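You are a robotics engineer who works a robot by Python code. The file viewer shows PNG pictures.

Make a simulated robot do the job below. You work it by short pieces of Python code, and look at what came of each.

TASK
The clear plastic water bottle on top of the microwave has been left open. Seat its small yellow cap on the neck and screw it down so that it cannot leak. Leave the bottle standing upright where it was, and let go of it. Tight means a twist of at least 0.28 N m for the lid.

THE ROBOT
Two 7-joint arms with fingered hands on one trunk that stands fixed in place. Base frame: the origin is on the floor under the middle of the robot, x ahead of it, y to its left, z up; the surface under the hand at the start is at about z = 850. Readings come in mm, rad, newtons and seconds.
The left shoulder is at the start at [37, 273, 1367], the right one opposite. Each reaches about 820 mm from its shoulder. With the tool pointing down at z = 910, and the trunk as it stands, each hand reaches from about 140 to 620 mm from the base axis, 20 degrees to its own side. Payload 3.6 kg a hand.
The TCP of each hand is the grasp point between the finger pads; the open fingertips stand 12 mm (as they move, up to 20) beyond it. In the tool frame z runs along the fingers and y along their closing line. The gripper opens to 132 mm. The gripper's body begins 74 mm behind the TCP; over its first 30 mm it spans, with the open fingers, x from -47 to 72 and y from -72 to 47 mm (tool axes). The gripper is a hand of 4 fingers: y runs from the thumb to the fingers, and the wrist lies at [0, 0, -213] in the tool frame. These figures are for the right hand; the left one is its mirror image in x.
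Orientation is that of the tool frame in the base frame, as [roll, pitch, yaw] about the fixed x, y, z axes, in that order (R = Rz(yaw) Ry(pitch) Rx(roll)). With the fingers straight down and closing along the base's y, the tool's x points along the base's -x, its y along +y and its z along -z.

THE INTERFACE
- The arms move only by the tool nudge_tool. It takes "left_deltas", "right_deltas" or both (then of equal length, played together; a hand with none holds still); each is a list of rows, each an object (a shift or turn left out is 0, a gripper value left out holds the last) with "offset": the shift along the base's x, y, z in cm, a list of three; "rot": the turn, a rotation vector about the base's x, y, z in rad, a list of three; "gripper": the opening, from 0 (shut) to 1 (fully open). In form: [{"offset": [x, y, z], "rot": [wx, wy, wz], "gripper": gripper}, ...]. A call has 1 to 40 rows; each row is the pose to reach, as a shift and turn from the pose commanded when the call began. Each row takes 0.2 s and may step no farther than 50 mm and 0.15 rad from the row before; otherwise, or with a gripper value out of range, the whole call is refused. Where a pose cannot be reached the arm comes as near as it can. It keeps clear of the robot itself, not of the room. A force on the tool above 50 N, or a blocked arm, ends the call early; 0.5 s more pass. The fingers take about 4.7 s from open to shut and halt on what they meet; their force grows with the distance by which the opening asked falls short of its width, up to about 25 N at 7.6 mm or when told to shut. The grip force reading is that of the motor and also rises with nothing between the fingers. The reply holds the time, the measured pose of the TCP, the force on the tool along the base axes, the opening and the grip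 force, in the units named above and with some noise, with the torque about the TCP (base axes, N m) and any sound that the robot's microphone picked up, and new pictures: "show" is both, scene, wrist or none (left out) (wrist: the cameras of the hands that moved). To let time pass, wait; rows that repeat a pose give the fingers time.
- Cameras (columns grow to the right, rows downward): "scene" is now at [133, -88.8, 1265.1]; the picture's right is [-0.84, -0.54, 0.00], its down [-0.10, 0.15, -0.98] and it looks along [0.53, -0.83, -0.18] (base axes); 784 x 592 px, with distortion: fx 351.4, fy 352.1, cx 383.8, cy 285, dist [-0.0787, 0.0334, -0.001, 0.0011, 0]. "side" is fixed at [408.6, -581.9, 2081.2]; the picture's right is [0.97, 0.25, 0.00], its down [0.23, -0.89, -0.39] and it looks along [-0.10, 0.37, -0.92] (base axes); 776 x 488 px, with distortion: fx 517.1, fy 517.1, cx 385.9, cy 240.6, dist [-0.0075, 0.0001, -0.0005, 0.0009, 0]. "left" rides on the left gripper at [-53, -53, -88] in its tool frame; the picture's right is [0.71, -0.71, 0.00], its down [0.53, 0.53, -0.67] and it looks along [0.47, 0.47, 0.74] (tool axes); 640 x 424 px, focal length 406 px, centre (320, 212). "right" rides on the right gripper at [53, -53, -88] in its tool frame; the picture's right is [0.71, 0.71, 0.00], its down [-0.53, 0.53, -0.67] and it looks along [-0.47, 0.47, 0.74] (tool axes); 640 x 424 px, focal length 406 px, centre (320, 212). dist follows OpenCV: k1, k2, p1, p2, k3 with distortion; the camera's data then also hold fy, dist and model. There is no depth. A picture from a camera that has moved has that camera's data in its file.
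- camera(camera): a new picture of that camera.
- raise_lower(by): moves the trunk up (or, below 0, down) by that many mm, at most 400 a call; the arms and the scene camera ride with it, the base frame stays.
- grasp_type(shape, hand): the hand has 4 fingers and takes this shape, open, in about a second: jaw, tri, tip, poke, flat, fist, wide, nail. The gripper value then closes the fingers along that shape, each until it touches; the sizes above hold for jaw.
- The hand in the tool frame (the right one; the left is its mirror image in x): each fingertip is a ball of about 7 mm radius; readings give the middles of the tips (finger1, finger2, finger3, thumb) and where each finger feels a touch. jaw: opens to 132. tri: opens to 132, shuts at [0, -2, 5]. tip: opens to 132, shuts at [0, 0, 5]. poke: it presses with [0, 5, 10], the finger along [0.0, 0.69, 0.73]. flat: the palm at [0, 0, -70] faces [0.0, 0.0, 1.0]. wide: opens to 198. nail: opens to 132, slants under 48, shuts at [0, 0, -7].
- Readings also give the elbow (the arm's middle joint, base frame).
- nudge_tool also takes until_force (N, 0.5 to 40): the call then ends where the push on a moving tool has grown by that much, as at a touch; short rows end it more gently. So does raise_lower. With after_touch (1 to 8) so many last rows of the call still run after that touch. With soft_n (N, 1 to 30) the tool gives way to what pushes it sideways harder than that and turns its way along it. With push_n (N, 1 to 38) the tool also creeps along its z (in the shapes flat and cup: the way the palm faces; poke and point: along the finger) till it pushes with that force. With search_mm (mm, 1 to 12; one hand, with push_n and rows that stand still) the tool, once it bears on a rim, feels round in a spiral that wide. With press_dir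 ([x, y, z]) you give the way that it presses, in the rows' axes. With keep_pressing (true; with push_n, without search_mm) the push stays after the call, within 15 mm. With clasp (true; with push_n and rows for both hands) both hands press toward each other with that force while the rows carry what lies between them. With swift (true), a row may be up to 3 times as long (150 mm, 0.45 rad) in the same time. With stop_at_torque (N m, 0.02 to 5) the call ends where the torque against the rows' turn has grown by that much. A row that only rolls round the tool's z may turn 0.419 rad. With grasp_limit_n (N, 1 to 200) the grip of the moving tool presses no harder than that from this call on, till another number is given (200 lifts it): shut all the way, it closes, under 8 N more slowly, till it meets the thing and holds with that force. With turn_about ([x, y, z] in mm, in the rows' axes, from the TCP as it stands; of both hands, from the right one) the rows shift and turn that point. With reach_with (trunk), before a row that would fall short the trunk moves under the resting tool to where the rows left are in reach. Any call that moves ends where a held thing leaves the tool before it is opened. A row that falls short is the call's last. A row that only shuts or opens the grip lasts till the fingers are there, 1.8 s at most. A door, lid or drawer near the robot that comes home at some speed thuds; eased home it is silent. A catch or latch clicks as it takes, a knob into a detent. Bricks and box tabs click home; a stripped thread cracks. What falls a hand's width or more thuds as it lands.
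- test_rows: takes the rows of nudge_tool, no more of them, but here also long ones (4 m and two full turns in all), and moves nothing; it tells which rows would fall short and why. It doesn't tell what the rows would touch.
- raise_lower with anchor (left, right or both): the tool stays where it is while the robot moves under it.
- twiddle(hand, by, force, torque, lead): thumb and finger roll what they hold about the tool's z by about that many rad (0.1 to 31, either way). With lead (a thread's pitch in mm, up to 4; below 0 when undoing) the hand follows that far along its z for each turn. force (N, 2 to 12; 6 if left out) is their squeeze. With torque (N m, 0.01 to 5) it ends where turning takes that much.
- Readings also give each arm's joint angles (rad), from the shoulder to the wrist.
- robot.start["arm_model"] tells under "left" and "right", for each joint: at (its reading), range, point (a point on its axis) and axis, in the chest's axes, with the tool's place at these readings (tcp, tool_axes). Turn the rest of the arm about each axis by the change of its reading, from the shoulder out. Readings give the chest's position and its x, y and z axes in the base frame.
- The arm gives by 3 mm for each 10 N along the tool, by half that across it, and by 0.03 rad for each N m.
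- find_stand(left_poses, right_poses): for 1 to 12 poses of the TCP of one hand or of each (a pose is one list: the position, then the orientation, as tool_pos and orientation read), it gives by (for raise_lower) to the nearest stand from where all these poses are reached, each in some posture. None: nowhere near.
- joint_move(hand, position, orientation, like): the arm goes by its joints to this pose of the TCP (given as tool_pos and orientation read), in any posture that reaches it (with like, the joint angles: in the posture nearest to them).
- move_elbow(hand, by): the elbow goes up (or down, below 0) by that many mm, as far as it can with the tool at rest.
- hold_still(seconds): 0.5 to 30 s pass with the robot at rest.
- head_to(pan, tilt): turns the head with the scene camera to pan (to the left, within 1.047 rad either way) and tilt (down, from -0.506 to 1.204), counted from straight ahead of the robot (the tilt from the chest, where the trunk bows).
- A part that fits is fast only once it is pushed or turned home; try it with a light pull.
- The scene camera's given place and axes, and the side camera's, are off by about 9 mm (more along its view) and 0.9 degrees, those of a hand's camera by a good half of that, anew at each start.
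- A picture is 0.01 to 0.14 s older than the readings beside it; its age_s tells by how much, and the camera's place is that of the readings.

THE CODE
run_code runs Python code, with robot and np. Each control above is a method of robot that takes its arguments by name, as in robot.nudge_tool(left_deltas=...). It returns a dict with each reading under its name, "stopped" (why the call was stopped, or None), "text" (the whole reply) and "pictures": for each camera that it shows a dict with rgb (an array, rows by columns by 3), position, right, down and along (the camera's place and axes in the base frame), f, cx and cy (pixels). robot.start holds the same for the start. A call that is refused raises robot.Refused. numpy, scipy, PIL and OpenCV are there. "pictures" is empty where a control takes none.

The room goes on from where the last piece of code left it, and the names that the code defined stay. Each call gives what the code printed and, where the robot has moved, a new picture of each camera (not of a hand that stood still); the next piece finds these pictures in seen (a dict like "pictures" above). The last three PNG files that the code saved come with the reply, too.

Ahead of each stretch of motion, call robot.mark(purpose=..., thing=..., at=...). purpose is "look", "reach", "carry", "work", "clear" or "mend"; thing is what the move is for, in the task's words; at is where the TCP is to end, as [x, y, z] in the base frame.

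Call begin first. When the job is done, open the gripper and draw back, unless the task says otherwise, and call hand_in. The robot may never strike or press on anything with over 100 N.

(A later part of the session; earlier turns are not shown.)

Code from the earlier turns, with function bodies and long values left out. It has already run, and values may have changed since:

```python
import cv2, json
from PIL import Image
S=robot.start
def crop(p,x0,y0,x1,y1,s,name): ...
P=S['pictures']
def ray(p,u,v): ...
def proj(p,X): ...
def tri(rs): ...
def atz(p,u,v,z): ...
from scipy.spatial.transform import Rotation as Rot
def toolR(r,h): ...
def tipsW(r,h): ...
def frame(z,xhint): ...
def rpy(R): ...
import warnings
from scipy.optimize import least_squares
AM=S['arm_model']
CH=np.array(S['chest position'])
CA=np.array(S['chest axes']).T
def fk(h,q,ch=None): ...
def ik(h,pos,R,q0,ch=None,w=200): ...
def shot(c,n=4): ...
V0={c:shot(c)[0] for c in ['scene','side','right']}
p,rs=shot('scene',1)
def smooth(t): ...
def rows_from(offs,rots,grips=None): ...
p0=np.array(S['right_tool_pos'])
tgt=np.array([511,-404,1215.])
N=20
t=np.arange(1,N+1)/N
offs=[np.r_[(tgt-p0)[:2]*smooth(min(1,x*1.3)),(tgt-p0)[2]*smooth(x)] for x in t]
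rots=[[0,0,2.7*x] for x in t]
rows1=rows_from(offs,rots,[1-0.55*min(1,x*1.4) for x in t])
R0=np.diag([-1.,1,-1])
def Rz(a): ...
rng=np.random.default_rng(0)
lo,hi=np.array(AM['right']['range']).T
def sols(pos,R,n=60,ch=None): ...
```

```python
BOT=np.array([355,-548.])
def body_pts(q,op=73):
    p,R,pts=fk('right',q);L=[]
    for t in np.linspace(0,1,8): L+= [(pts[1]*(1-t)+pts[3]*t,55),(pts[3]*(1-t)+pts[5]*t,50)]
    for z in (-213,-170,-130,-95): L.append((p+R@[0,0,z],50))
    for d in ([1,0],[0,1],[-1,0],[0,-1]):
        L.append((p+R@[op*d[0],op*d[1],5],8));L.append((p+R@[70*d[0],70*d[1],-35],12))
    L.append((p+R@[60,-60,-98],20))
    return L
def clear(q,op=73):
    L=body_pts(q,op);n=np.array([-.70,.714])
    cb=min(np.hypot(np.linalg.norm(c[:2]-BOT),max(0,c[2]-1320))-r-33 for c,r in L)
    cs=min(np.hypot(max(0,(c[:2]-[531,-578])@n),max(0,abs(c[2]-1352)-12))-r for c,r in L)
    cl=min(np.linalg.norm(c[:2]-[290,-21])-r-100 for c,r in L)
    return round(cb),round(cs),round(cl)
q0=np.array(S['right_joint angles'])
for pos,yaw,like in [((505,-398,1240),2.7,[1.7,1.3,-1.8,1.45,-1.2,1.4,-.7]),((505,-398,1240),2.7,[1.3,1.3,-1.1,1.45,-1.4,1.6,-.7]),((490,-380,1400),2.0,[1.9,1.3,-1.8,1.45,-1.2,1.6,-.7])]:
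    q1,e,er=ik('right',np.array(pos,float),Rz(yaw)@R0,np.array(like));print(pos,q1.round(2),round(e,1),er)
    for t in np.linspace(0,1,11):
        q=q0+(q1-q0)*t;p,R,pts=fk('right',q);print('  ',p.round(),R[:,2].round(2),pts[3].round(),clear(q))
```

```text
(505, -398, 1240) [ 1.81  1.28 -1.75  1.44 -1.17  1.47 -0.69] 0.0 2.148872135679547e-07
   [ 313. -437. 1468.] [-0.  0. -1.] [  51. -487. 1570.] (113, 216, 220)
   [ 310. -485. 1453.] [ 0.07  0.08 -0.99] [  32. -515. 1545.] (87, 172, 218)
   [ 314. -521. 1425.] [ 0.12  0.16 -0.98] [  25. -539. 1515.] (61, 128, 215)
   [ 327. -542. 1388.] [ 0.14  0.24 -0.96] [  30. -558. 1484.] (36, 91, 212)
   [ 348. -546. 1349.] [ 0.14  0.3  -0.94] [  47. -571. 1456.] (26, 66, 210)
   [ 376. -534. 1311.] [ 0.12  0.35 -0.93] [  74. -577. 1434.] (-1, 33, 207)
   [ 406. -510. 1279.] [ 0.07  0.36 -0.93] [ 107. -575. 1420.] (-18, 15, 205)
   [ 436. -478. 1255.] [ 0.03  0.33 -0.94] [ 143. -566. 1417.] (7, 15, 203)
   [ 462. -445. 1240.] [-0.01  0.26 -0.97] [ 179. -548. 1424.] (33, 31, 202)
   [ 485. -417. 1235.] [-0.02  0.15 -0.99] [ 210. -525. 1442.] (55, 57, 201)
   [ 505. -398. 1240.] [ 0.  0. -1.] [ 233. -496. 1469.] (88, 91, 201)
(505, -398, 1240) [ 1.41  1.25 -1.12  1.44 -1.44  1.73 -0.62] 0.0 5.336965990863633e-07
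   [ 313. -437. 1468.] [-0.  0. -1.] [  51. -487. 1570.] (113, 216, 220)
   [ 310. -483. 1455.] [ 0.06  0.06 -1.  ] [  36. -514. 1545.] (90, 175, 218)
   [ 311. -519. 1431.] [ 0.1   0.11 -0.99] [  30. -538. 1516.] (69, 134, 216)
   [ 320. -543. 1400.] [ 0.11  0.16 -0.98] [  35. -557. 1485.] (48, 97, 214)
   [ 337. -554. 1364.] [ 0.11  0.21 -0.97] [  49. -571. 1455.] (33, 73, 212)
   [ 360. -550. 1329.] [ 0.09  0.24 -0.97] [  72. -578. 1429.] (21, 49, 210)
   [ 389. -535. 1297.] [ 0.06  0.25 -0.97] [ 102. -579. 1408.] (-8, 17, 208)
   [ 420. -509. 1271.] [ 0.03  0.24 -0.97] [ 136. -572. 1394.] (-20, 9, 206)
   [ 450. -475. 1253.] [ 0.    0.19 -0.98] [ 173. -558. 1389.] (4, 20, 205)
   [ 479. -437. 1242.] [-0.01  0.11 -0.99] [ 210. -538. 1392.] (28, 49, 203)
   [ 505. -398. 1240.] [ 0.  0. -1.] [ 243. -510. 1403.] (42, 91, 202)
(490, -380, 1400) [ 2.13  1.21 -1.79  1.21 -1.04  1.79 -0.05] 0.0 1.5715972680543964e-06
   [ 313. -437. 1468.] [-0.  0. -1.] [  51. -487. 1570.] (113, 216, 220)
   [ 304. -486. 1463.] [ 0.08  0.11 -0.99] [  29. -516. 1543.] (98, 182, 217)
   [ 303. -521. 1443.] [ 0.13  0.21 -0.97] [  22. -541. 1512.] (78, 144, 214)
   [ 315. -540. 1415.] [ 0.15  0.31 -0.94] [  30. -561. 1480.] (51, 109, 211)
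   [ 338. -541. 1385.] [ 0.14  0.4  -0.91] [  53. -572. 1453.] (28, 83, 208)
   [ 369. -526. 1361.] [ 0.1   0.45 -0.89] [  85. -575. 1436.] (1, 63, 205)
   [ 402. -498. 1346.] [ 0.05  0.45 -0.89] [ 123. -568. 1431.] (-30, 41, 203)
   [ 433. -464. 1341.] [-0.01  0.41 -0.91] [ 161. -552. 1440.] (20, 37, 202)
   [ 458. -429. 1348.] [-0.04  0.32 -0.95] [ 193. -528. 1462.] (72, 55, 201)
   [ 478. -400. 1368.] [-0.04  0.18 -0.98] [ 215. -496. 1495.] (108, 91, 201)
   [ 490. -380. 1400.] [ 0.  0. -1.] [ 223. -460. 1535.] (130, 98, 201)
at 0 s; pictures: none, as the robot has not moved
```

```python
def bez(pts,N,ease=True):
    pts=np.array(pts,float);u=np.linspace(0,1,400)
    from scipy.special import comb
    n=len(pts)-1
    C=sum(comb(n,i)*((u**i)*(1-u)**(n-i))[:,None]*pts[i] for i in range(n+1))
    s=np.r_[0,np.cumsum(np.linalg.norm(np.diff(C,axis=0),axis=1))]
    t=np.arange(1,N+1)/N
    tt=(0.6*smooth(t)+0.4*t) if ease else t
    return np.array([np.interp(tt*s[-1],s,C[:,k]) for k in range(3)]).T
def tst(rows):
    r=robot.test_rows(right_deltas=rows);return r['text'].split('\nright fingertips')[0][:230]
for via in [(310,-400,1230),(250,-390,1220),(200,-370,1200),(300,-300,1220),(400,-300,1300),(500,-380,1480),(220,-300,1250)]:
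    pts=bez([p0,via,via,tgt],22);t=np.arange(1,23)/22
    print(via,tst(rows_from(pts-p0,[[0,0,2.7*x] for x in t])))
print()
for pos in [(430,-280,1300),(400,-300,1260),(450,-320,1300),(350,-330,1270),(480,-300,1300),(300,-350,1270)]:
  for yaw in (1.5,2.7):
    q1,e,er=ik('right',np.array(pos,float),Rz(yaw)@R0,np.array([1.3,1.2,-1.2,1.7,-1.3,1.6,2.-yaw]))
    cs=np.array([clear(q0+(q1-q0)*t) for t in np.linspace(0,1,21)])
    print(pos,yaw,q1.round(2),round(e,1),cs.min(0))
```

```text
(310, -400, 1230) right hand would fall short: row 20, 21, 22 (row 20: joint 1, 2 at its end (1 is at the shoulder); short by 5.0 mm and 0.035 rad; another posture of the arm reaches the last pose; with reach_with the robot looks for a place from w
(250, -390, 1220) every row is in reach
(200, -370, 1200) every row is in reach
(300, -300, 1220) right hand would fall short: row 20, 21, 22 (row 20: joint 1, 2 at its end (1 is at the shoulder); short by 9.0 mm and 0.07 rad; another posture of the arm reaches the last pose; with reach_with the robot looks for a place from wh
(400, -300, 1300) right hand would fall short: row 19, 20, 21, 22 (row 19: joint 1, 2 at its end (1 is at the shoulder); short by 13.0 mm and 0.105 rad; another posture of the arm reaches the last pose; with reach_with the robot looks for a place f
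(500, -380, 1480) right hand would fall short: row 8, 9, 10, 11, 12, 13, 14, 15, 16, 17, 18, 19, 20, 21, 22 (row 8: joint 2, 6 at its end (1 is at the shoulder); short by 19.0 mm and 0.105 rad; another posture of the arm reaches the last pose; with
(220, -300, 1250) right hand would fall short: row 20, 21, 22 (row 20: joint 1, 2 at its end (1 is at the shoulder); short by 3.0 mm and 0.017 rad; another posture of the arm reaches the last pose; with reach_with the robot looks for a place from w

(430, -280, 1300) 1.5 [ 1.61  1.23 -1.14  1.8  -1.24  1.78  1.03] 0.0 [-20 114 126]
(430, -280, 1300) 2.7 [ 1.61  1.23 -1.14  1.8  -1.24  1.78 -0.17] 0.0 [-18  88 130]
(400, -300, 1260) 1.5 [ 1.51  1.35 -1.13  1.98 -1.27  1.69  1.06] 0.0 [-28 124 127]
(400, -300, 1260) 2.7 [ 1.51  1.35 -1.13  1.98 -1.27  1.69 -0.14] 0.0 [-18  99 141]
(450, -320, 1300) 1.5 [ 1.58  1.27 -1.14  1.7  -1.28  1.8   0.89] 0.0 [ -9  92 170]
(450, -320, 1300) 2.7 [ 1.58  1.27 -1.14  1.7  -1.28  1.8  -0.31] 0.0 [-37  71 174]
(350, -330, 1270) 1.5 [ 1.48  1.54 -1.08  2.14 -1.19  1.68  1.04] 0.0 [-20 146 136]
(350, -330, 1270) 2.7 [ 1.48  1.54 -1.08  2.14 -1.19  1.68 -0.16] 0.0 [  3 130 150]
(480, -300, 1300) 1.5 [ 1.62  1.16 -1.17  1.56 -1.31  1.8   0.86] 0.0 [-12  75 174]
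(480, -300, 1300) 2.7 [ 1.62  1.16 -1.17  1.56 -1.31  1.8  -0.34] 0.0 [-32  51 167]
(300, -350, 1270) 1.5 [ 1.46  1.73 -1.04  2.3  -1.12  1.65  1.01] 0.0 [ -1 168 148]
(300, -350, 1270) 2.7 [ 1.46  1.73 -1.04  2.3  -1.12  1.65 -0.19] 0.0 [ 16 158 157]
at 0 s; pictures: scene, side
```

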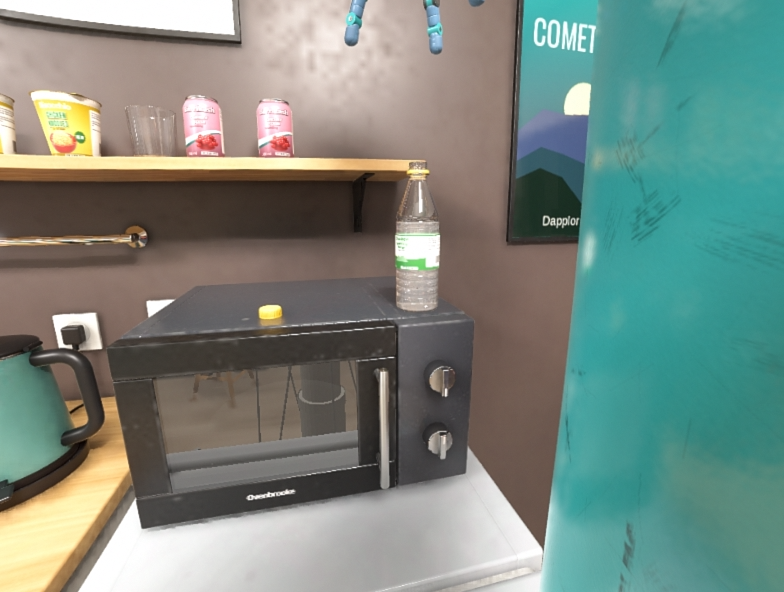

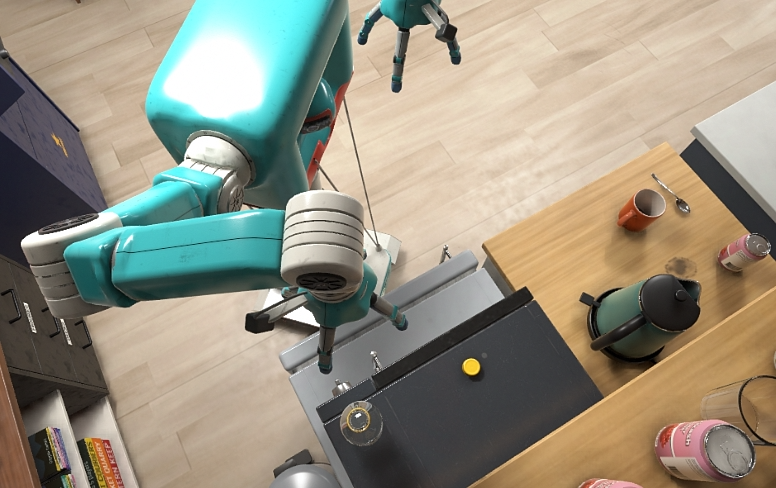

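```python
for v1,v2 in [((250,-390,1220),(250,-390,1220)),((250,-380,1230),(280,-370,1200)),((260,-385,1230),(270,-375,1190)),((240,-380,1240),(260,-370,1200))]:
    N=22;pts=bez([p0,v1,v2,(509,-404,1200)],N);t=np.arange(1,N+1)/N
    rots=[[0,0,2.7*x] for x in t]
    ex=[(511,-404,1137),(500,-404,1280),(440,-450,1385),(355,-548,1385),(355,-548,1340),(355,-548,1340),(355,-548,1340),(355,-548,1340)]
    er=[2.7,3.3,3.9,4.5,4.5,2.7,.9,-0.9]
    print(v1,v2,tst(rows_from(np.r_[pts,ex]-p0,rots+[[0,0,a] for a in er])))
    q=q0.copy();cs=[]
    for x,pp,w in zip(t,pts,rots):
        q,e,_=ik('right',pp,Rz(w[2])@R0,q);cs.append(clear(q,73-36*min(1,1.4*x)))
    print(np.min(cs,0),q.round(2),fk('right',q)[2][3].round(),pts[::3].round().tolist())
```

```text
(250, -390, 1220) (250, -390, 1220) every row is in reach
[ 32  94 195] [-1.12  2.54  0.95  1.41 -0.97  1.18 -0.81] [ 200. -476. 1487.] [[312.0, -436.0, 1458.0], [300.0, -427.0, 1413.0], [286.0, -415.0, 1349.0], [280.0, -401.0, 1273.0], [335.0, -396.0, 1221.0], [409.0, -399.0, 1209.0], [470.0, -402.0, 1203.0], [509.0, -404.0, 1200.0]]
(250, -380, 1230) (280, -370, 1200) right hand would fall short: row 20, 21, 22, 23, 24 (row 20: joint 1, 2 at its end (1 is at the shoulder); short by 5.0 mm and 0.035 rad; another posture of the arm reaches the last pose; with reach_with the robot looks for a plac
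[ 41  96 184] [-1.12  2.54  0.95  1.41 -0.97  1.18 -0.81] [ 200. -476. 1487.] [[312.0, -435.0, 1458.0], [301.0, -425.0, 1414.0], [288.0, -409.0, 1351.0], [288.0, -392.0, 1276.0], [338.0, -385.0, 1218.0], [411.0, -391.0, 1203.0], [471.0, -398.0, 1200.0], [509.0, -404.0, 1200.0]]
(260, -385, 1230) (270, -375, 1190) right hand would fall short: row 20, 21, 22, 23, 24 (row 20: joint 1, 2 at its end (1 is at the shoulder); short by 5.0 mm and 0.035 rad; another posture of the arm reaches the last pose; with reach_with the robot looks for a plac
[ 37  96 187] [-1.12  2.54  0.95  1.41 -0.97  1.18 -0.81] [ 200. -476. 1487.] [[312.0, -436.0, 1458.0], [302.0, -426.0, 1413.0], [291.0, -412.0, 1349.0], [289.0, -396.0, 1273.0], [337.0, -388.0, 1214.0], [410.0, -393.0, 1200.0], [470.0, -399.0, 1199.0], [509.0, -404.0, 1200.0]]
(240, -380, 1240) (260, -370, 1200) right hand would fall short: row 20, 21, 22, 23, 24 (row 20: joint 1, 2 at its end (1 is at the shoulder); short by 4.0 mm and 0.017 rad; another posture of the arm reaches the last pose; with reach_with the robot looks for a plac
[ 43  96 183] [-1.12  2.54  0.95  1.41 -0.97  1.18 -0.81] [ 200. -476. 1487.] [[311.0, -435.0, 1458.0], [298.0, -424.0, 1414.0], [282.0, -408.0, 1350.0], [279.0, -391.0, 1273.0], [334.0, -385.0, 1218.0], [408.0, -391.0, 1204.0], [470.0, -399.0, 1200.0], [509.0, -404.0, 1200.0]]
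at 0 s; pictures: scene, side
```

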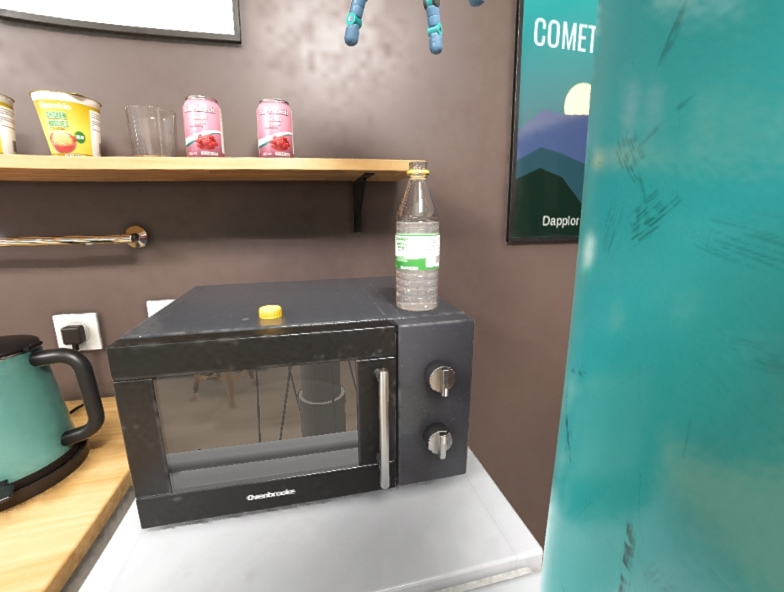

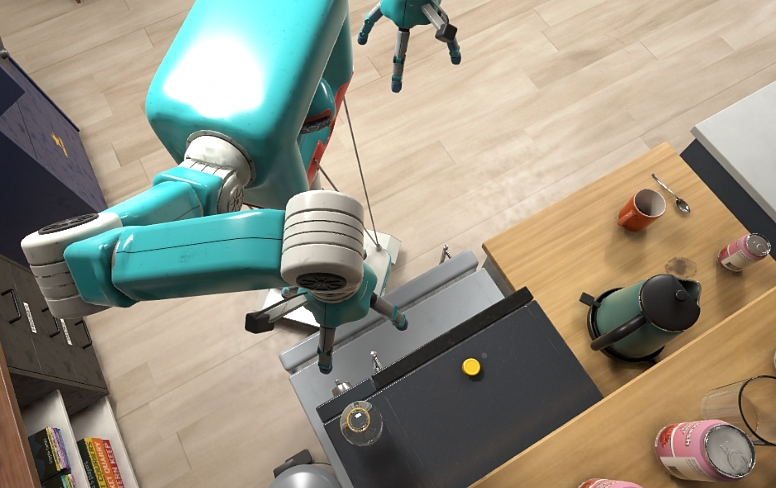

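```python
for v1,v2 in [((235,-392,1215),(240,-388,1200)),((230,-400,1220),(240,-380,1200)),((220,-395,1220),(230,-380,1200)),((240,-400,1200),(250,-380,1200)),((230,-385,1210),(240,-375,1200))]:
    N=22;pts=bez([p0,v1,v2,(509,-404,1200)],N);t=np.arange(1,N+1)/N
    rots=[[0,0,2.7*x] for x in t]
    print(v1,v2,tst(rows_from(np.r_[pts,ex]-p0,rots+[[0,0,a] for a in er])))
    q=q0.copy();cs=[]
    for x,pp,w in zip(t,pts,rots):
        q,e,_=ik('right',pp,Rz(w[2])@R0,q);cs.append(clear(q,73-36*min(1,1.4*x)))
    print(np.min(cs,0),pts[::3].round().tolist())
```

```text
(235, -392, 1215) (240, -388, 1200) every row is in reach
[ 33  95 194] [[311.0, -436.0, 1458.0], [297.0, -428.0, 1411.0], [279.0, -416.0, 1345.0], [271.0, -402.0, 1266.0], [327.0, -396.0, 1212.0], [405.0, -398.0, 1202.0], [468.0, -402.0, 1200.0], [509.0, -404.0, 1200.0]]
(230, -400, 1220) (240, -380, 1200) every row is in reach
[ 33  96 192] [[311.0, -436.0, 1458.0], [296.0, -429.0, 1411.0], [277.0, -418.0, 1345.0], [269.0, -403.0, 1266.0], [327.0, -394.0, 1212.0], [405.0, -396.0, 1202.0], [468.0, -401.0, 1200.0], [509.0, -404.0, 1200.0]]
(220, -395, 1220) (230, -380, 1200) every row is in reach
[ 37  96 191] [[311.0, -436.0, 1458.0], [293.0, -428.0, 1411.0], [272.0, -415.0, 1345.0], [262.0, -400.0, 1264.0], [323.0, -393.0, 1212.0], [403.0, -396.0, 1202.0], [468.0, -401.0, 1200.0], [509.0, -404.0, 1200.0]]
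(240, -400, 1200) (250, -380, 1200) every row is in reach
[ 31  96 193] [[312.0, -436.0, 1458.0], [299.0, -429.0, 1411.0], [283.0, -419.0, 1344.0], [275.0, -404.0, 1265.0], [328.0, -394.0, 1210.0], [405.0, -396.0, 1201.0], [469.0, -400.0, 1200.0], [509.0, -404.0, 1200.0]]
(230, -385, 1210) (240, -375, 1200) every row is in reach
[ 40  96 186] [[311.0, -436.0, 1458.0], [296.0, -426.0, 1411.0], [277.0, -412.0, 1345.0], [268.0, -395.0, 1265.0], [325.0, -388.0, 1211.0], [404.0, -394.0, 1202.0], [468.0, -400.0, 1200.0], [509.0, -404.0, 1200.0]]
at 0 s; pictures: scene, side
```

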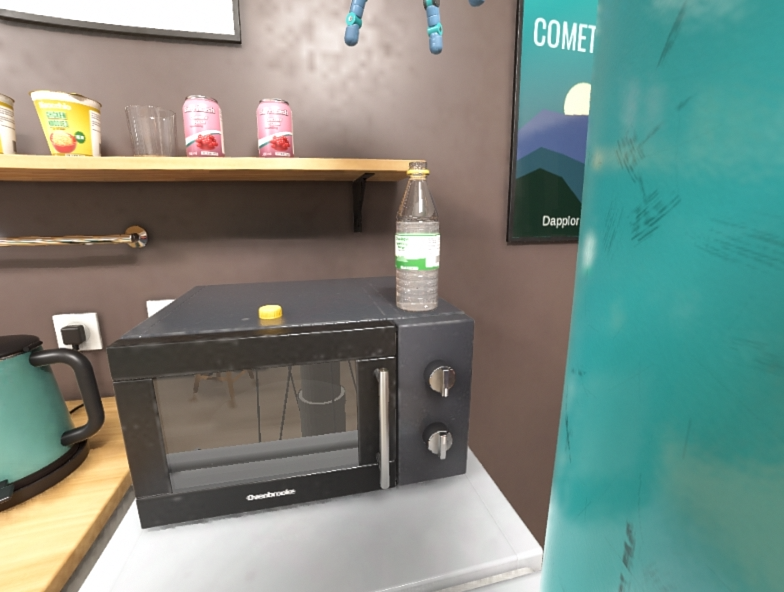

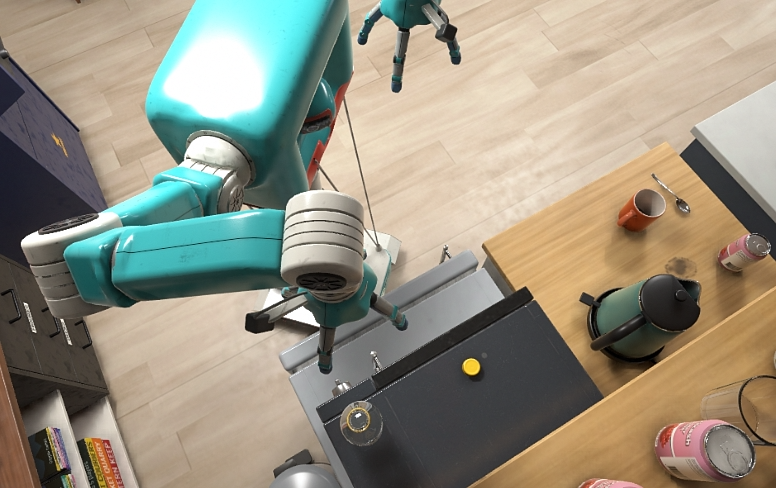

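```python
def show(r,h='right'):
    print('\n'.join(l for l in r['text'].split('\n') if not l.startswith('left' if h=='right' else 'right')))
N=22;pts=bez([p0,(225,-392,1212),(235,-378,1200),(508,-404,1195)],N);t=np.arange(1,N+1)/N
rows=rows_from(pts-p0,[[0,0,2.7*x] for x in t],[1-0.55*min(1,x*1.4) for x in t])
msg=tst(rows);print(msg)
if msg.startswith('every'):
    robot.mark(purpose='reach',thing='small yellow cap',at=[509,-404,1140])
    r1=robot.nudge_tool(right_deltas=rows);show(r1)
    CMD=pts[-1].copy();YAW=2.7
    V1={c:shot(c)[0] for c in ['scene','side','right']}
```

```text
right hand would fall short: row 21, 22 (row 21: joint 1, 2 at its end (1 is at the shoulder); short by 16.0 mm and 0.122 rad; another posture of the arm reaches the last pose; with reach_with the robot looks for a place from whic
at 0 s; pictures: scene, side
```

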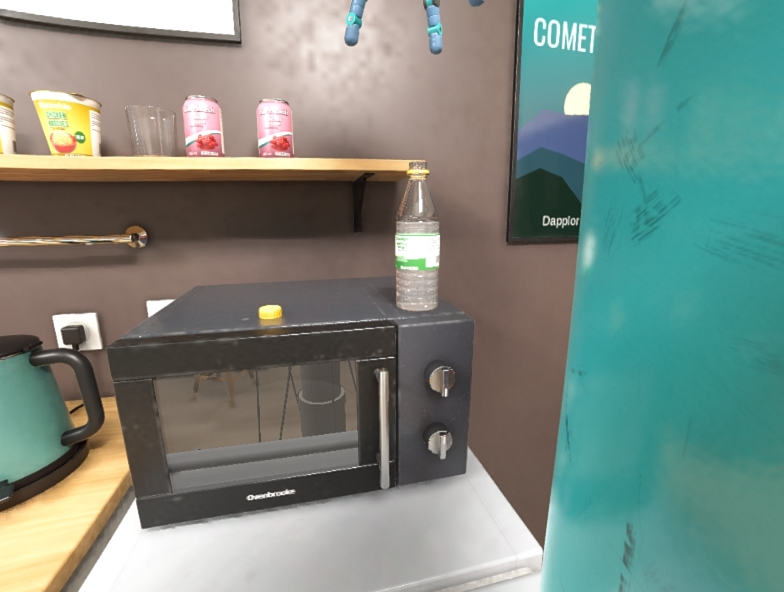

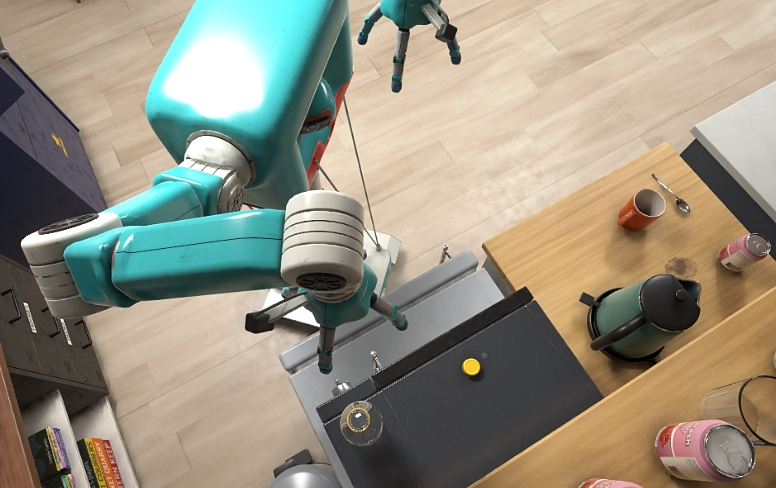

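```python
def var(v1,v2,end,N=22,g=True,e=False):
    pts=bez([p0,v1,v2,end],N);t=np.arange(1,N+1)/N
    rots=[[0,0,2.7*x] for x in t];gr=[1-0.55*min(1,x*1.4) if g else None for x in t]
    if e: return rows_from(np.r_[pts,ex]-p0,rots+[[0,0,a] for a in er],gr+[None]*len(er)),pts
    return rows_from(pts-p0,rots,gr),pts
for v1,v2 in [((225,-392,1212),(235,-378,1200)),((230,-385,1210),(240,-375,1200)),((220,-395,1220),(230,-380,1200)),((200,-410,1190),(220,-385,1190)),((180,-420,1200),(200,-380,1200)),((220,-420,1170),(240,-385,1180))]:
  for end in [(508,-404,1195),(509,-404,1200)]:
    print(v1,v2,end,[tst(var(v1,v2,end,22,g,e)[0])[:5] for g in (0,1) for e in (0,1)],[tst(var(v1,v2,end,N)[0])[:5] for N in (20,24,28)])
```

```text
(225, -392, 1212) (235, -378, 1200) (508, -404, 1195) ['every', 'every', 'right', 'right'] ['right', 'right', 'right']
(225, -392, 1212) (235, -378, 1200) (509, -404, 1200) ['every', 'every', 'right', 'right'] ['right', 'right', 'right']
(230, -385, 1210) (240, -375, 1200) (508, -404, 1195) ['every', 'every', 'right', 'right'] ['right', 'right', 'right']
(230, -385, 1210) (240, -375, 1200) (509, -404, 1200) ['every', 'every', 'right', 'right'] ['right', 'right', 'right']
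(220, -395, 1220) (230, -380, 1200) (508, -404, 1195) ['every', 'every', 'right', 'right'] ['right', 'right', 'right']
(220, -395, 1220) (230, -380, 1200) (509, -404, 1200) ['every', 'every', 'right', 'right'] ['right', 'right', 'right']
(200, -410, 1190) (220, -385, 1190) (508, -404, 1195) ['every', 'every', 'right', 'right'] ['right', 'right', 'right']
(200, -410, 1190) (220, -385, 1190) (509, -404, 1200) ['every', 'every', 'right', 'right'] ['right', 'right', 'right']
(180, -420, 1200) (200, -380, 1200) (508, -404, 1195) ['every', 'every', 'right', 'right'] ['right', 'right', 'right']
(180, -420, 1200) (200, -380, 1200) (509, -404, 1200) ['every', 'every', 'right', 'right'] ['right', 'right', 'right']
(220, -420, 1170) (240, -385, 1180) (508, -404, 1195) ['every', 'every', 'right', 'right'] ['right', 'every', 'right']
(220, -420, 1170) (240, -385, 1180) (509, -404, 1200) ['every', 'every', 'right', 'right'] ['right', 'every', 'every']
at 0 s; pictures: scene, side
```

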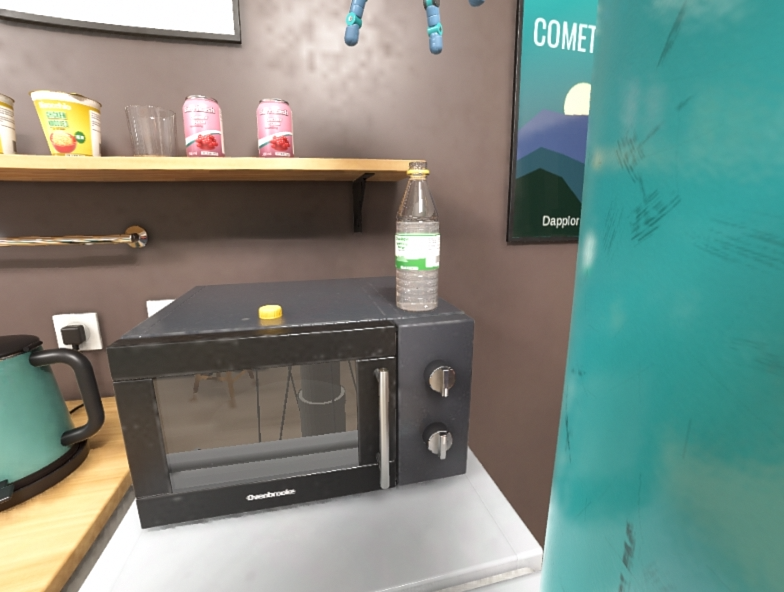

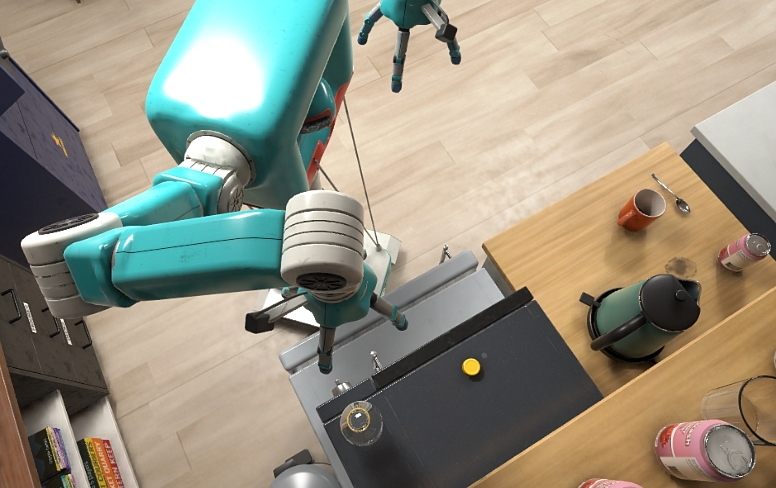

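```python
rows,pts=var((225,-392,1212),(235,-378,1200),(508,-404,1195),22,False);rows[0]['gripper']=0.45
msg=tst(rows);print(msg)
if msg.startswith('every'):
    robot.mark(purpose='reach',thing='small yellow cap',at=[509,-404,1140])
    r1=robot.nudge_tool(right_deltas=rows);show(r1)
    CMD=pts[-1].copy();YAW=2.7
    V1={c:shot(c)[0] for c in ['scene','side','right']}
```

```text
every row is in reach
t: 6.1
right_tool_pos: [506.1, -403.9, 1196.4]
right_orientation: [3.139, 0.005, -0.442]
right_wrist_force: [0.1, 0.2, -0.2]
right_moment: [-0.01, -0.01, 0.0]
right_gripper_width: 59.5
right_finger_force: 0.0
right_shape: jaw
right_fingertips: [[36.4, -1.2, 5.3], [-0.1, 36.0, 4.7], [-36.2, -0.6, 4.8], [0.1, -36.7, 5.0]]
right_joint angles: [1.152, 1.162, -0.82, 1.449, -1.628, 1.81, -0.625]
right_elbow: [248.4, -511.6, 1343.4]
right joints allow a turn about the tool's z of: [3.665, -2.269]
trunk travel left (down, up): [-612.0, 64.0]
chest position: [1.6, 0.8, 1334.2]
chest axes: [[1.0, 0.0001, -0.0018], [-0.0001, 1.0, 0.0], [0.0018, 0.0, 1.0]]
head pan, tilt: [-0.998, 0.185]
at 6 s; pictures: scene, right, side
```

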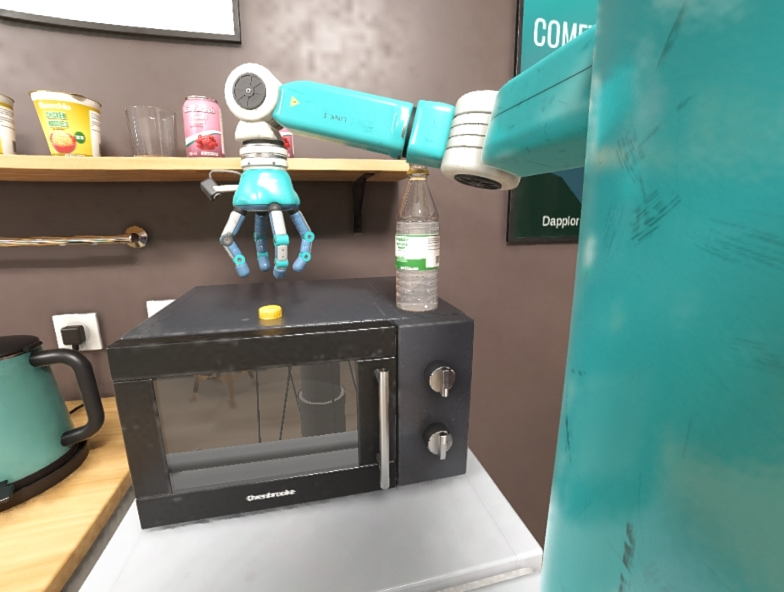

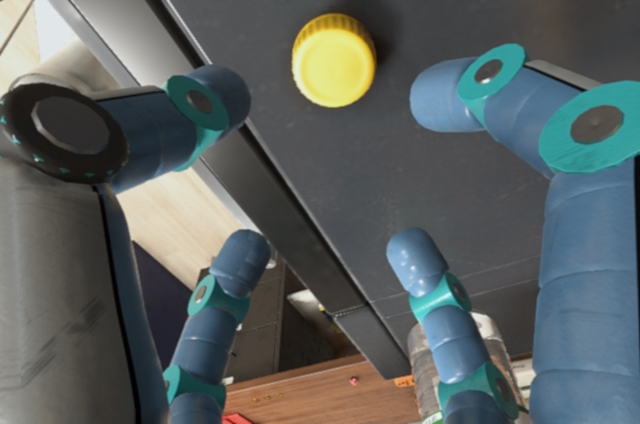

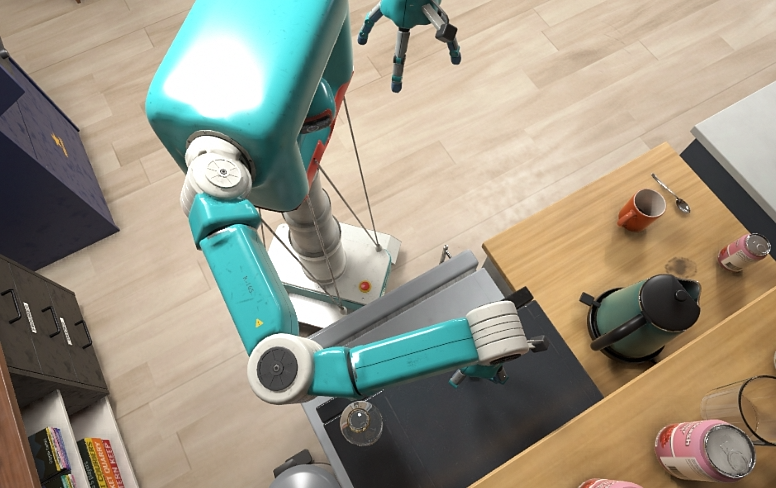

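```python
crop(V1['scene'],215,230,325,330,10,'a.png')
crop(V1['right'],170,0,500,300,3,'b.png')
crop(V1['side'],300,330,530,460,5,'c.png')
T=tipsW(r1,'right');print(T.round(1))
for c in V1: print(c,V1[c]['position'],V1[c]['along'],proj(V1[c],T).round(1).tolist())
print(fk('right',r1['right_joint angles'])[2].round())
```

```text
[[ 539.5 -418.4 1190.9]
 [ 490.6 -436.4 1191.8]
 [ 473.6 -387.9 1191.8]
 [ 521.9 -370.8 1191.3]]
scene [ 133.1  -88.8 1265.6] [ 0.5318 -0.8265 -0.1847] [[270.5, 272.1], [303.7, 272.7], [285.5, 278.6], [250.3, 277.5]]
side [ 408.6 -581.9 2081.2] [-0.0983  0.3741 -0.9222] [[485.9, 376.8], [455.3, 379.8], [451.3, 349.2], [480.9, 346.7]]
right [ 577.  -377.6 1285. ] [-0.6342 -0.2247 -0.7398] [[422.7, 105.0], [398.7, 247.9], [246.2, 247.2], [221.9, 108.0]]
[[  21. -214. 1335.]
 [  39. -278. 1346.]
 [  95. -354. 1344.]
 [ 248. -512. 1344.]
 [ 341. -494. 1364.]
 [ 507. -402. 1410.]
 [ 507. -402. 1355.]]
at 6 s; pictures: a.png, b.png, c.png
```

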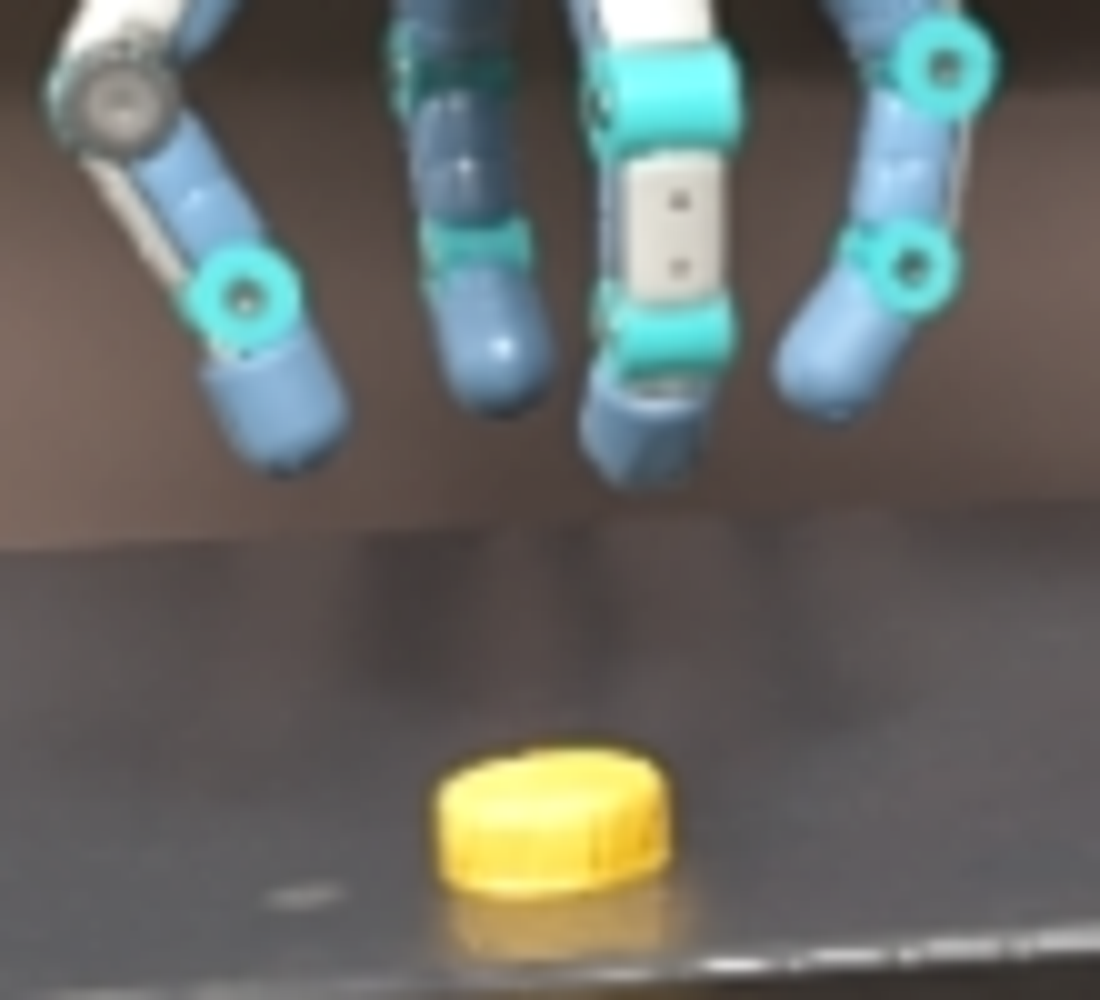

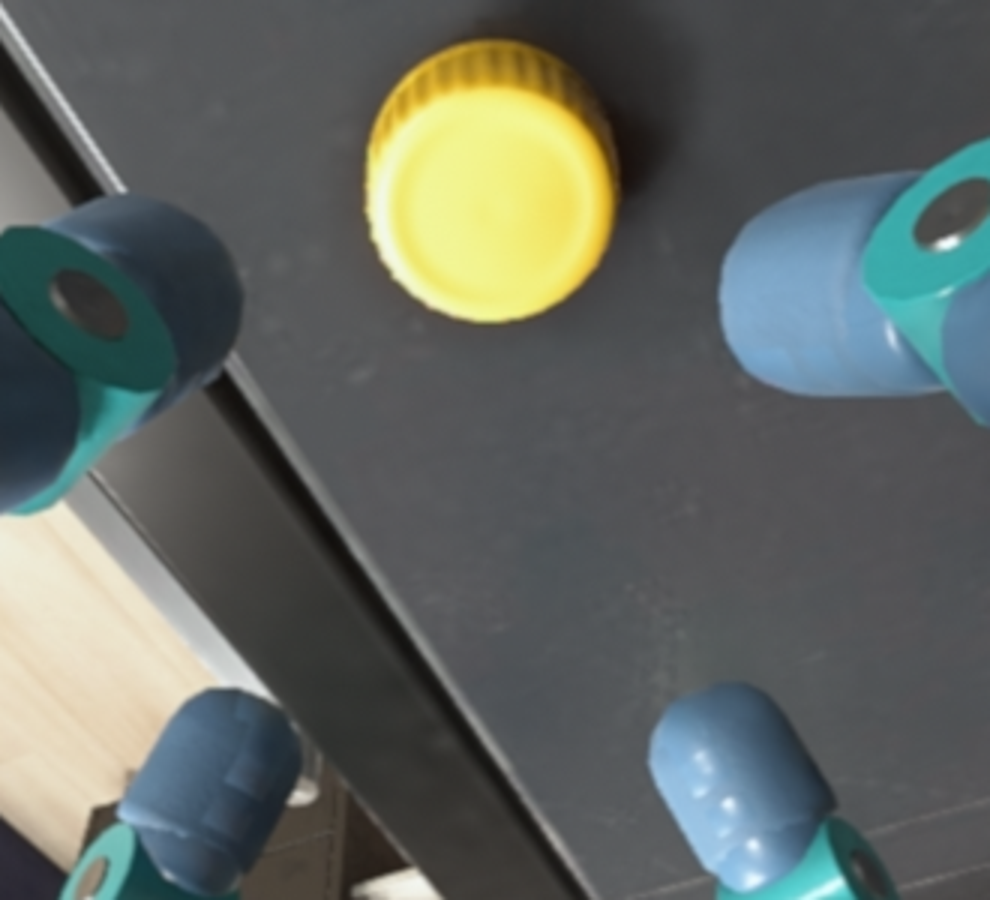

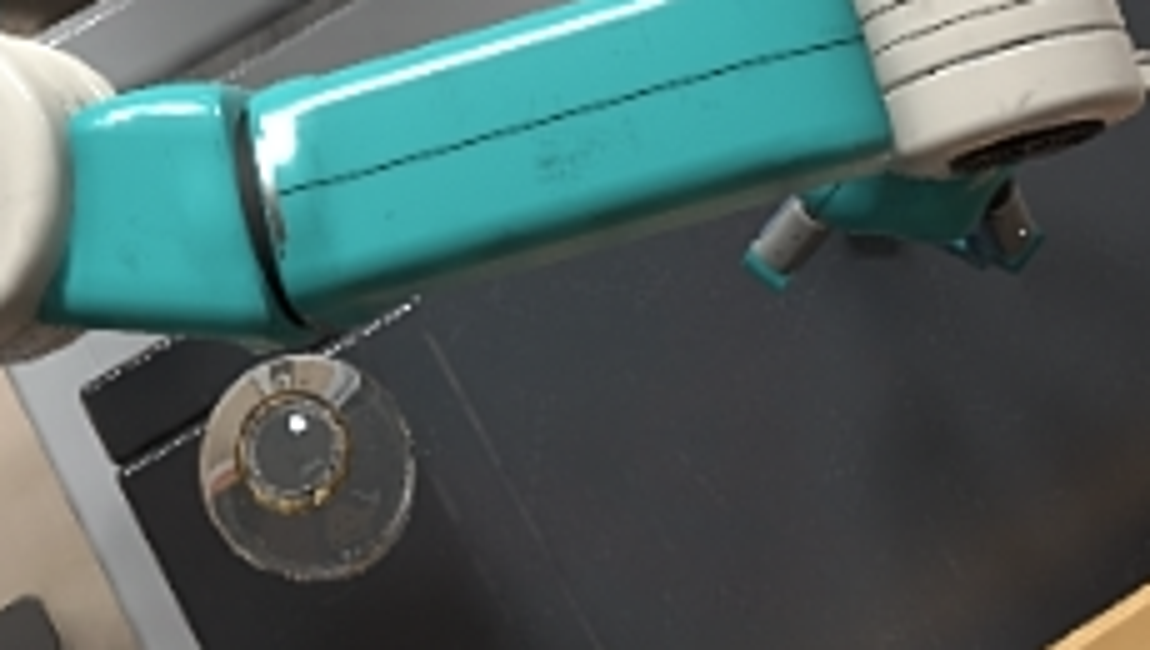

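```python
def px(o,s,u,v): return (o[0]+u/s-.5,o[1]+v/s-.5)
def nomtips(r,h):
    a=r[h+'_gripper_width']/2+7;sg=1 if h=='right' else -1
    T=np.array([[sg*a,0,5],[0,a,5],[-sg*a,0,5],[0,-a,5]])
    return np.array(r[h+'_tool_pos'])+(toolR(r,h)@T.T).T
T0=nomtips(S,'right');TL=nomtips(S,'left');T1=nomtips(r1,'right')
obs=[('scene',V0,T0[2],(350.8,38.8),.7),('scene',V0,T0[3],(435.3,47.5),.7),
('side',V0,T0[2],(401.4,324.1),.8),('side',V0,T0[3],(325,367.2),.8),('side',V0,TL[0],(455.5,59.3),.8),('side',V0,TL[2],(361.9,39.6),.8),('side',V0,TL[3],(395.9,87.2),.8),
('right',V0,T0[2],px((140,260),3,143,122),3),('right',V0,T0[1],px((140,260),3,990,115),3)]
for i,u in enumerate([(497,362),(832,367),(641,430),(287,412)]): obs.append(('scene',V1,T1[i],px((215,230),10,*u),.7))
for i,u in enumerate([(820,293),(722,755),(232,758),(148,292)]): obs.append(('right',V1,T1[i],px((170,0),3,*u),2.5))
obs+=[('scene',V1,'cap',px((215,230),10,552,785),.6),('right',V1,'cap',px((170,0),3,490,207),1.5),('right',V0,'cap',(218.7,123),1.2),('side',V0,'cap',(471,365.8),.6),
('scene',V0,'ring',(417.8,171.8),.6),('side',V0,'ring',(358.2,419.3),.6),
('scene',V1,'spot',(245,319),.6),('side',V0,'spot',(484,354.8),.6),('right',V0,'spot',(229.9,142.2),1.2),
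('scene',V0,'fl',(109,346),1.5),('side',V0,'fl',(526,287),1.5),('right',V0,'fl',(293,224),2),
('scene',V0,'fr',(474.5,319),1.5),('side',V0,'fr',(315.7,407),1.5)]
pts0={'cap':[511,-404,1142],'ring':[355,-548,1330],'spot':[530,-380,1130],'fl':[591,-222,1128],'fr':[272,-534,1130]}
CN=['scene','side','right']
def corr(p,c):
    A=np.array([p['right'],p['down'],p['along']]).T
    B=A@Rot.from_rotvec(c[3:6]).as_matrix();q=dict(p)
    q['position']=p['position']+A@c[:3];q['right'],q['down'],q['along']=B.T;return q
def BA():
    names=list(pts0)
    def f(x):
        C=x[:18].reshape(3,6);X=dict(zip(names,x[18:].reshape(-1,3)));o=[]
        for c,V,Xp,uv,s in obs:
            o+=list((proj(corr(V[c],C[CN.index(c)]),X[Xp] if isinstance(Xp,str) else Xp)[0]-uv)/s)
        sg=np.array([6,6,10,.012,.012,.012])
        return np.r_[o,C[0]/sg,C[1]/sg,C[2]/sg/.6]
    s=least_squares(f,np.r_[np.zeros(18),np.ravel([pts0[n] for n in names])],x_scale='jac')
    sd=np.sqrt(np.diag(np.linalg.inv(s.jac.T@s.jac)))
    print(s.x[:18].reshape(3,6).round(3));print(s.fun.round(1))
    for i,n in enumerate(names): print(n,s.x[18+3*i:21+3*i].round(1),sd[18+3*i:21+3*i].round(1))
    return dict(zip(CN,s.x[:18].reshape(3,6))),dict(zip(names,s.x[18:].reshape(-1,3)))
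np.set_printoptions(suppress=True,linewidth=160)
CAL,X=BA()
def circ(c,r,n=60):
    a=np.linspace(0,2*np.pi,n);return np.array(c)+r*np.c_[np.cos(a),np.sin(a),0*a]
def over(V,c,curves,box,s,name):
    x0,y0,x1,y1=box;im=cv2.resize(V[c]['rgb'][y0:y1,x0:x1],None,fx=s,fy=s,interpolation=cv2.INTER_CUBIC)
    for k,cu in enumerate(curves):
        for u in (proj(corr(V[c],CAL[c]),cu)+.5-[x0,y0])*s: cv2.circle(im,(int(u[0]),int(u[1])),1,[(255,0,0),(0,255,0),(0,100,255),(255,0,255)][k%4],-1)
    Image.fromarray(im).save(name)
cu=[circ(X['cap'],15),circ(X['cap']-[0,0,12],15)]
over(V1,'right',cu,(270,0,400,120),6,'a.png');over(V1,'scene',cu,(245,295,295,330),14,'b.png')
rg=X['ring'];cu=[circ(rg,16),circ(rg+[0,0,14],12.5),circ([rg[0],rg[1],X['spot'][2]],30)]
over(V0,'scene',cu,(385,150,450,320),7,'c.png')
```

```text
[[ 7.546  4.289 -8.457 -0.013  0.008  0.008]
 [ 4.943 -1.194 -2.256 -0.008 -0.012 -0.006]
 [-1.38  -0.245  8.577 -0.005 -0.004  0.006]]
[ 0.1 -0.1  0.1 -0.  -0.4  0.2  1.2 -0.  -0.9 -0.5  0.7  0.3 -0.  -0.7 -2.   0.4 -2.   0.7  0.7 -0.  -1.   0.2  0.4 -0.6  0.8  0.7  0.5 -0.3  0.7 -0.9  0.6
 -0.8  0.3  0.7 -0.4  0.2  0.2  0.2  0.3  0.1  0.   0.2 -0.   0.  -0.   0.  -0.2 -0.  -0.3  0.4  0.2  0.2 -0.4 -0.1 -0.6  0.3 -0.4 -0.2 -0.1  0.  -0.1  0.
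  1.3  0.7 -0.8 -1.   0.7  0.7  0.8 -0.2 -0.2 -0.7 -1.  -0.5 -0.4 -0.1  1.4 -0.6 -0.6  0.9]
cap [ 514.7 -402.8 1134.4] [0.6 0.5 0.9]
ring [ 357.8 -551.2 1322.2] [0.9 1.  1. ]
spot [ 534.7 -375.  1122.2] [1.2 0.9 1.1]
fl [ 586.8 -225.7 1119.1] [2.5 1.5 2.1]
fr [ 263.9 -543.6 1120.7] [1.9 2.7 2.4]
at 6 s; pictures: a.png, b.png, c.png
```

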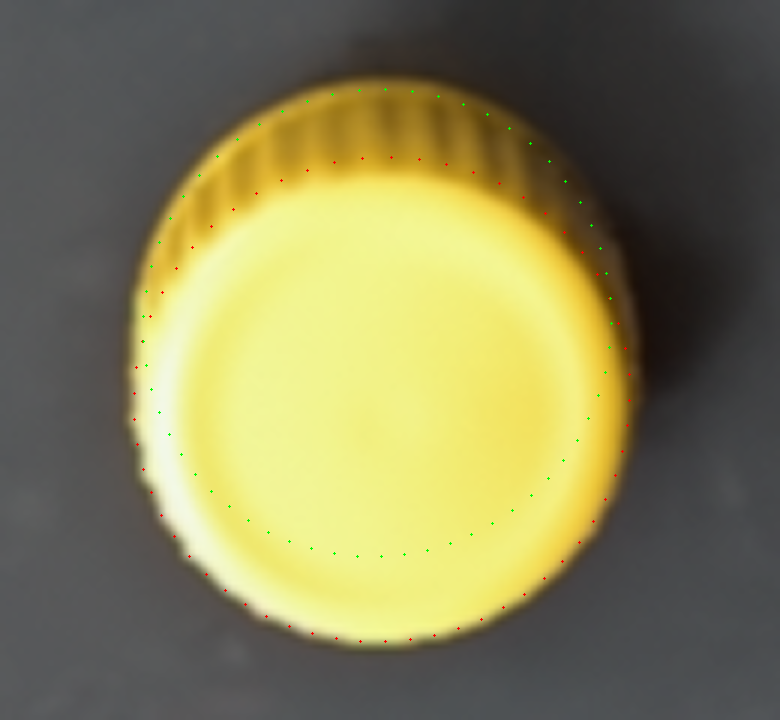

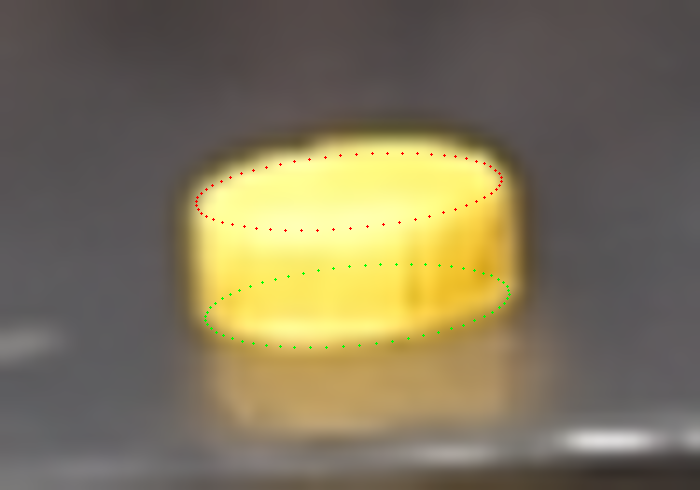

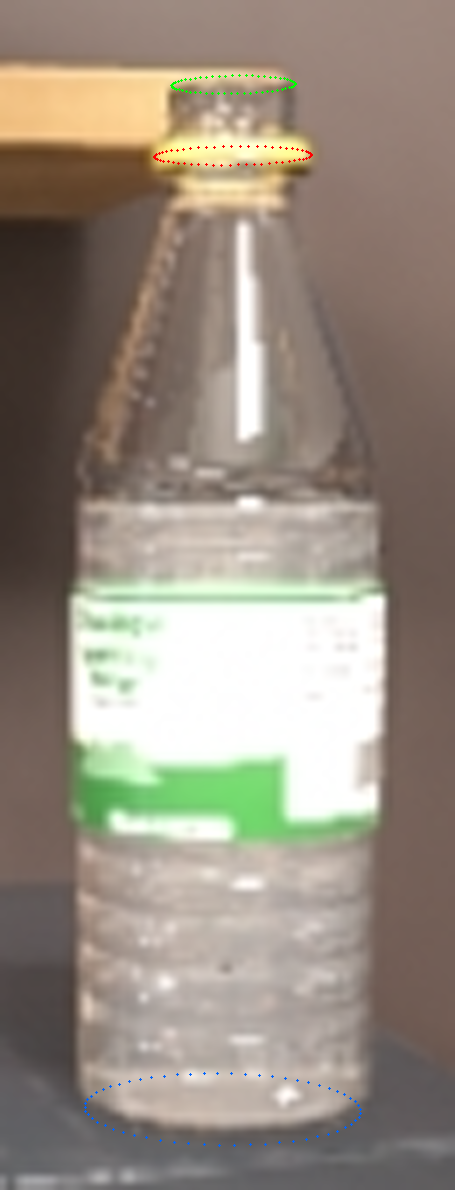

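```python
BOT=X['ring'][:2].copy()
def fore(q):
    p,R,pts=fk('right',q);t=np.linspace(0,1,30)[:,None]
    L=np.r_[pts[3]*(1-t)+pts[4]*t,pts[4]*(1-t)+pts[5]*t]
    return np.min(np.hypot(np.linalg.norm(L[:,:2]-BOT,axis=1),np.maximum(0,L[:,2]-1337))).round(1),np.linalg.norm(L[:,:2]-BOT,axis=1).min().round(1)
q1=np.array(r1['right_joint angles']);print('now',fore(q1),fk('right',q1)[0])
for pos in [(513,-403,1170),(514.7,-402.8,1135)]:
    for d in (-.5,-.25,0,.25,.5,.8):
        q,e,_=ik('right',np.array(pos),Rz(2.7)@R0,q1+d*np.array([.6,0,-1,0,.5,-.5,0]))
        print(pos,fk('right',q)[2][3].round(),fore(q))
```

```text
now (np.float64(65.6), np.float64(59.7)) [ 506.16941858 -401.82211211 1196.73490118]
(513, -403, 1170) [ 258. -492. 1278.] (np.float64(72.5), np.float64(72.5))
(513, -403, 1170) [ 254. -502. 1302.] (np.float64(65.1), np.float64(65.1))
(513, -403, 1170) [ 249. -511. 1332.] (np.float64(60.5), np.float64(59.7))
(513, -403, 1170) [ 246. -513. 1364.] (np.float64(67.5), np.float64(58.3))
(513, -403, 1170) [ 245. -511. 1394.] (np.float64(83.0), np.float64(60.4))
(513, -403, 1170) [ 245. -502. 1428.] (np.float64(106.1), np.float64(66.8))
(514.7, -402.8, 1135) [ 253. -491. 1261.] (np.float64(73.6), np.float64(73.6))
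(514.7, -402.8, 1135) [ 250. -502. 1286.] (np.float64(65.7), np.float64(65.7))
(514.7, -402.8, 1135) [ 248. -510. 1317.] (np.float64(60.1), np.float64(60.1))
(514.7, -402.8, 1135) [ 247. -513. 1349.] (np.float64(59.5), np.float64(58.3))
(514.7, -402.8, 1135) [ 248. -510. 1380.] (np.float64(69.6), np.float64(60.1))
(514.7, -402.8, 1135) [ 251. -501. 1414.] (np.float64(90.2), np.float64(66.4))
at 6 s; pictures: none, as the robot has not moved
```

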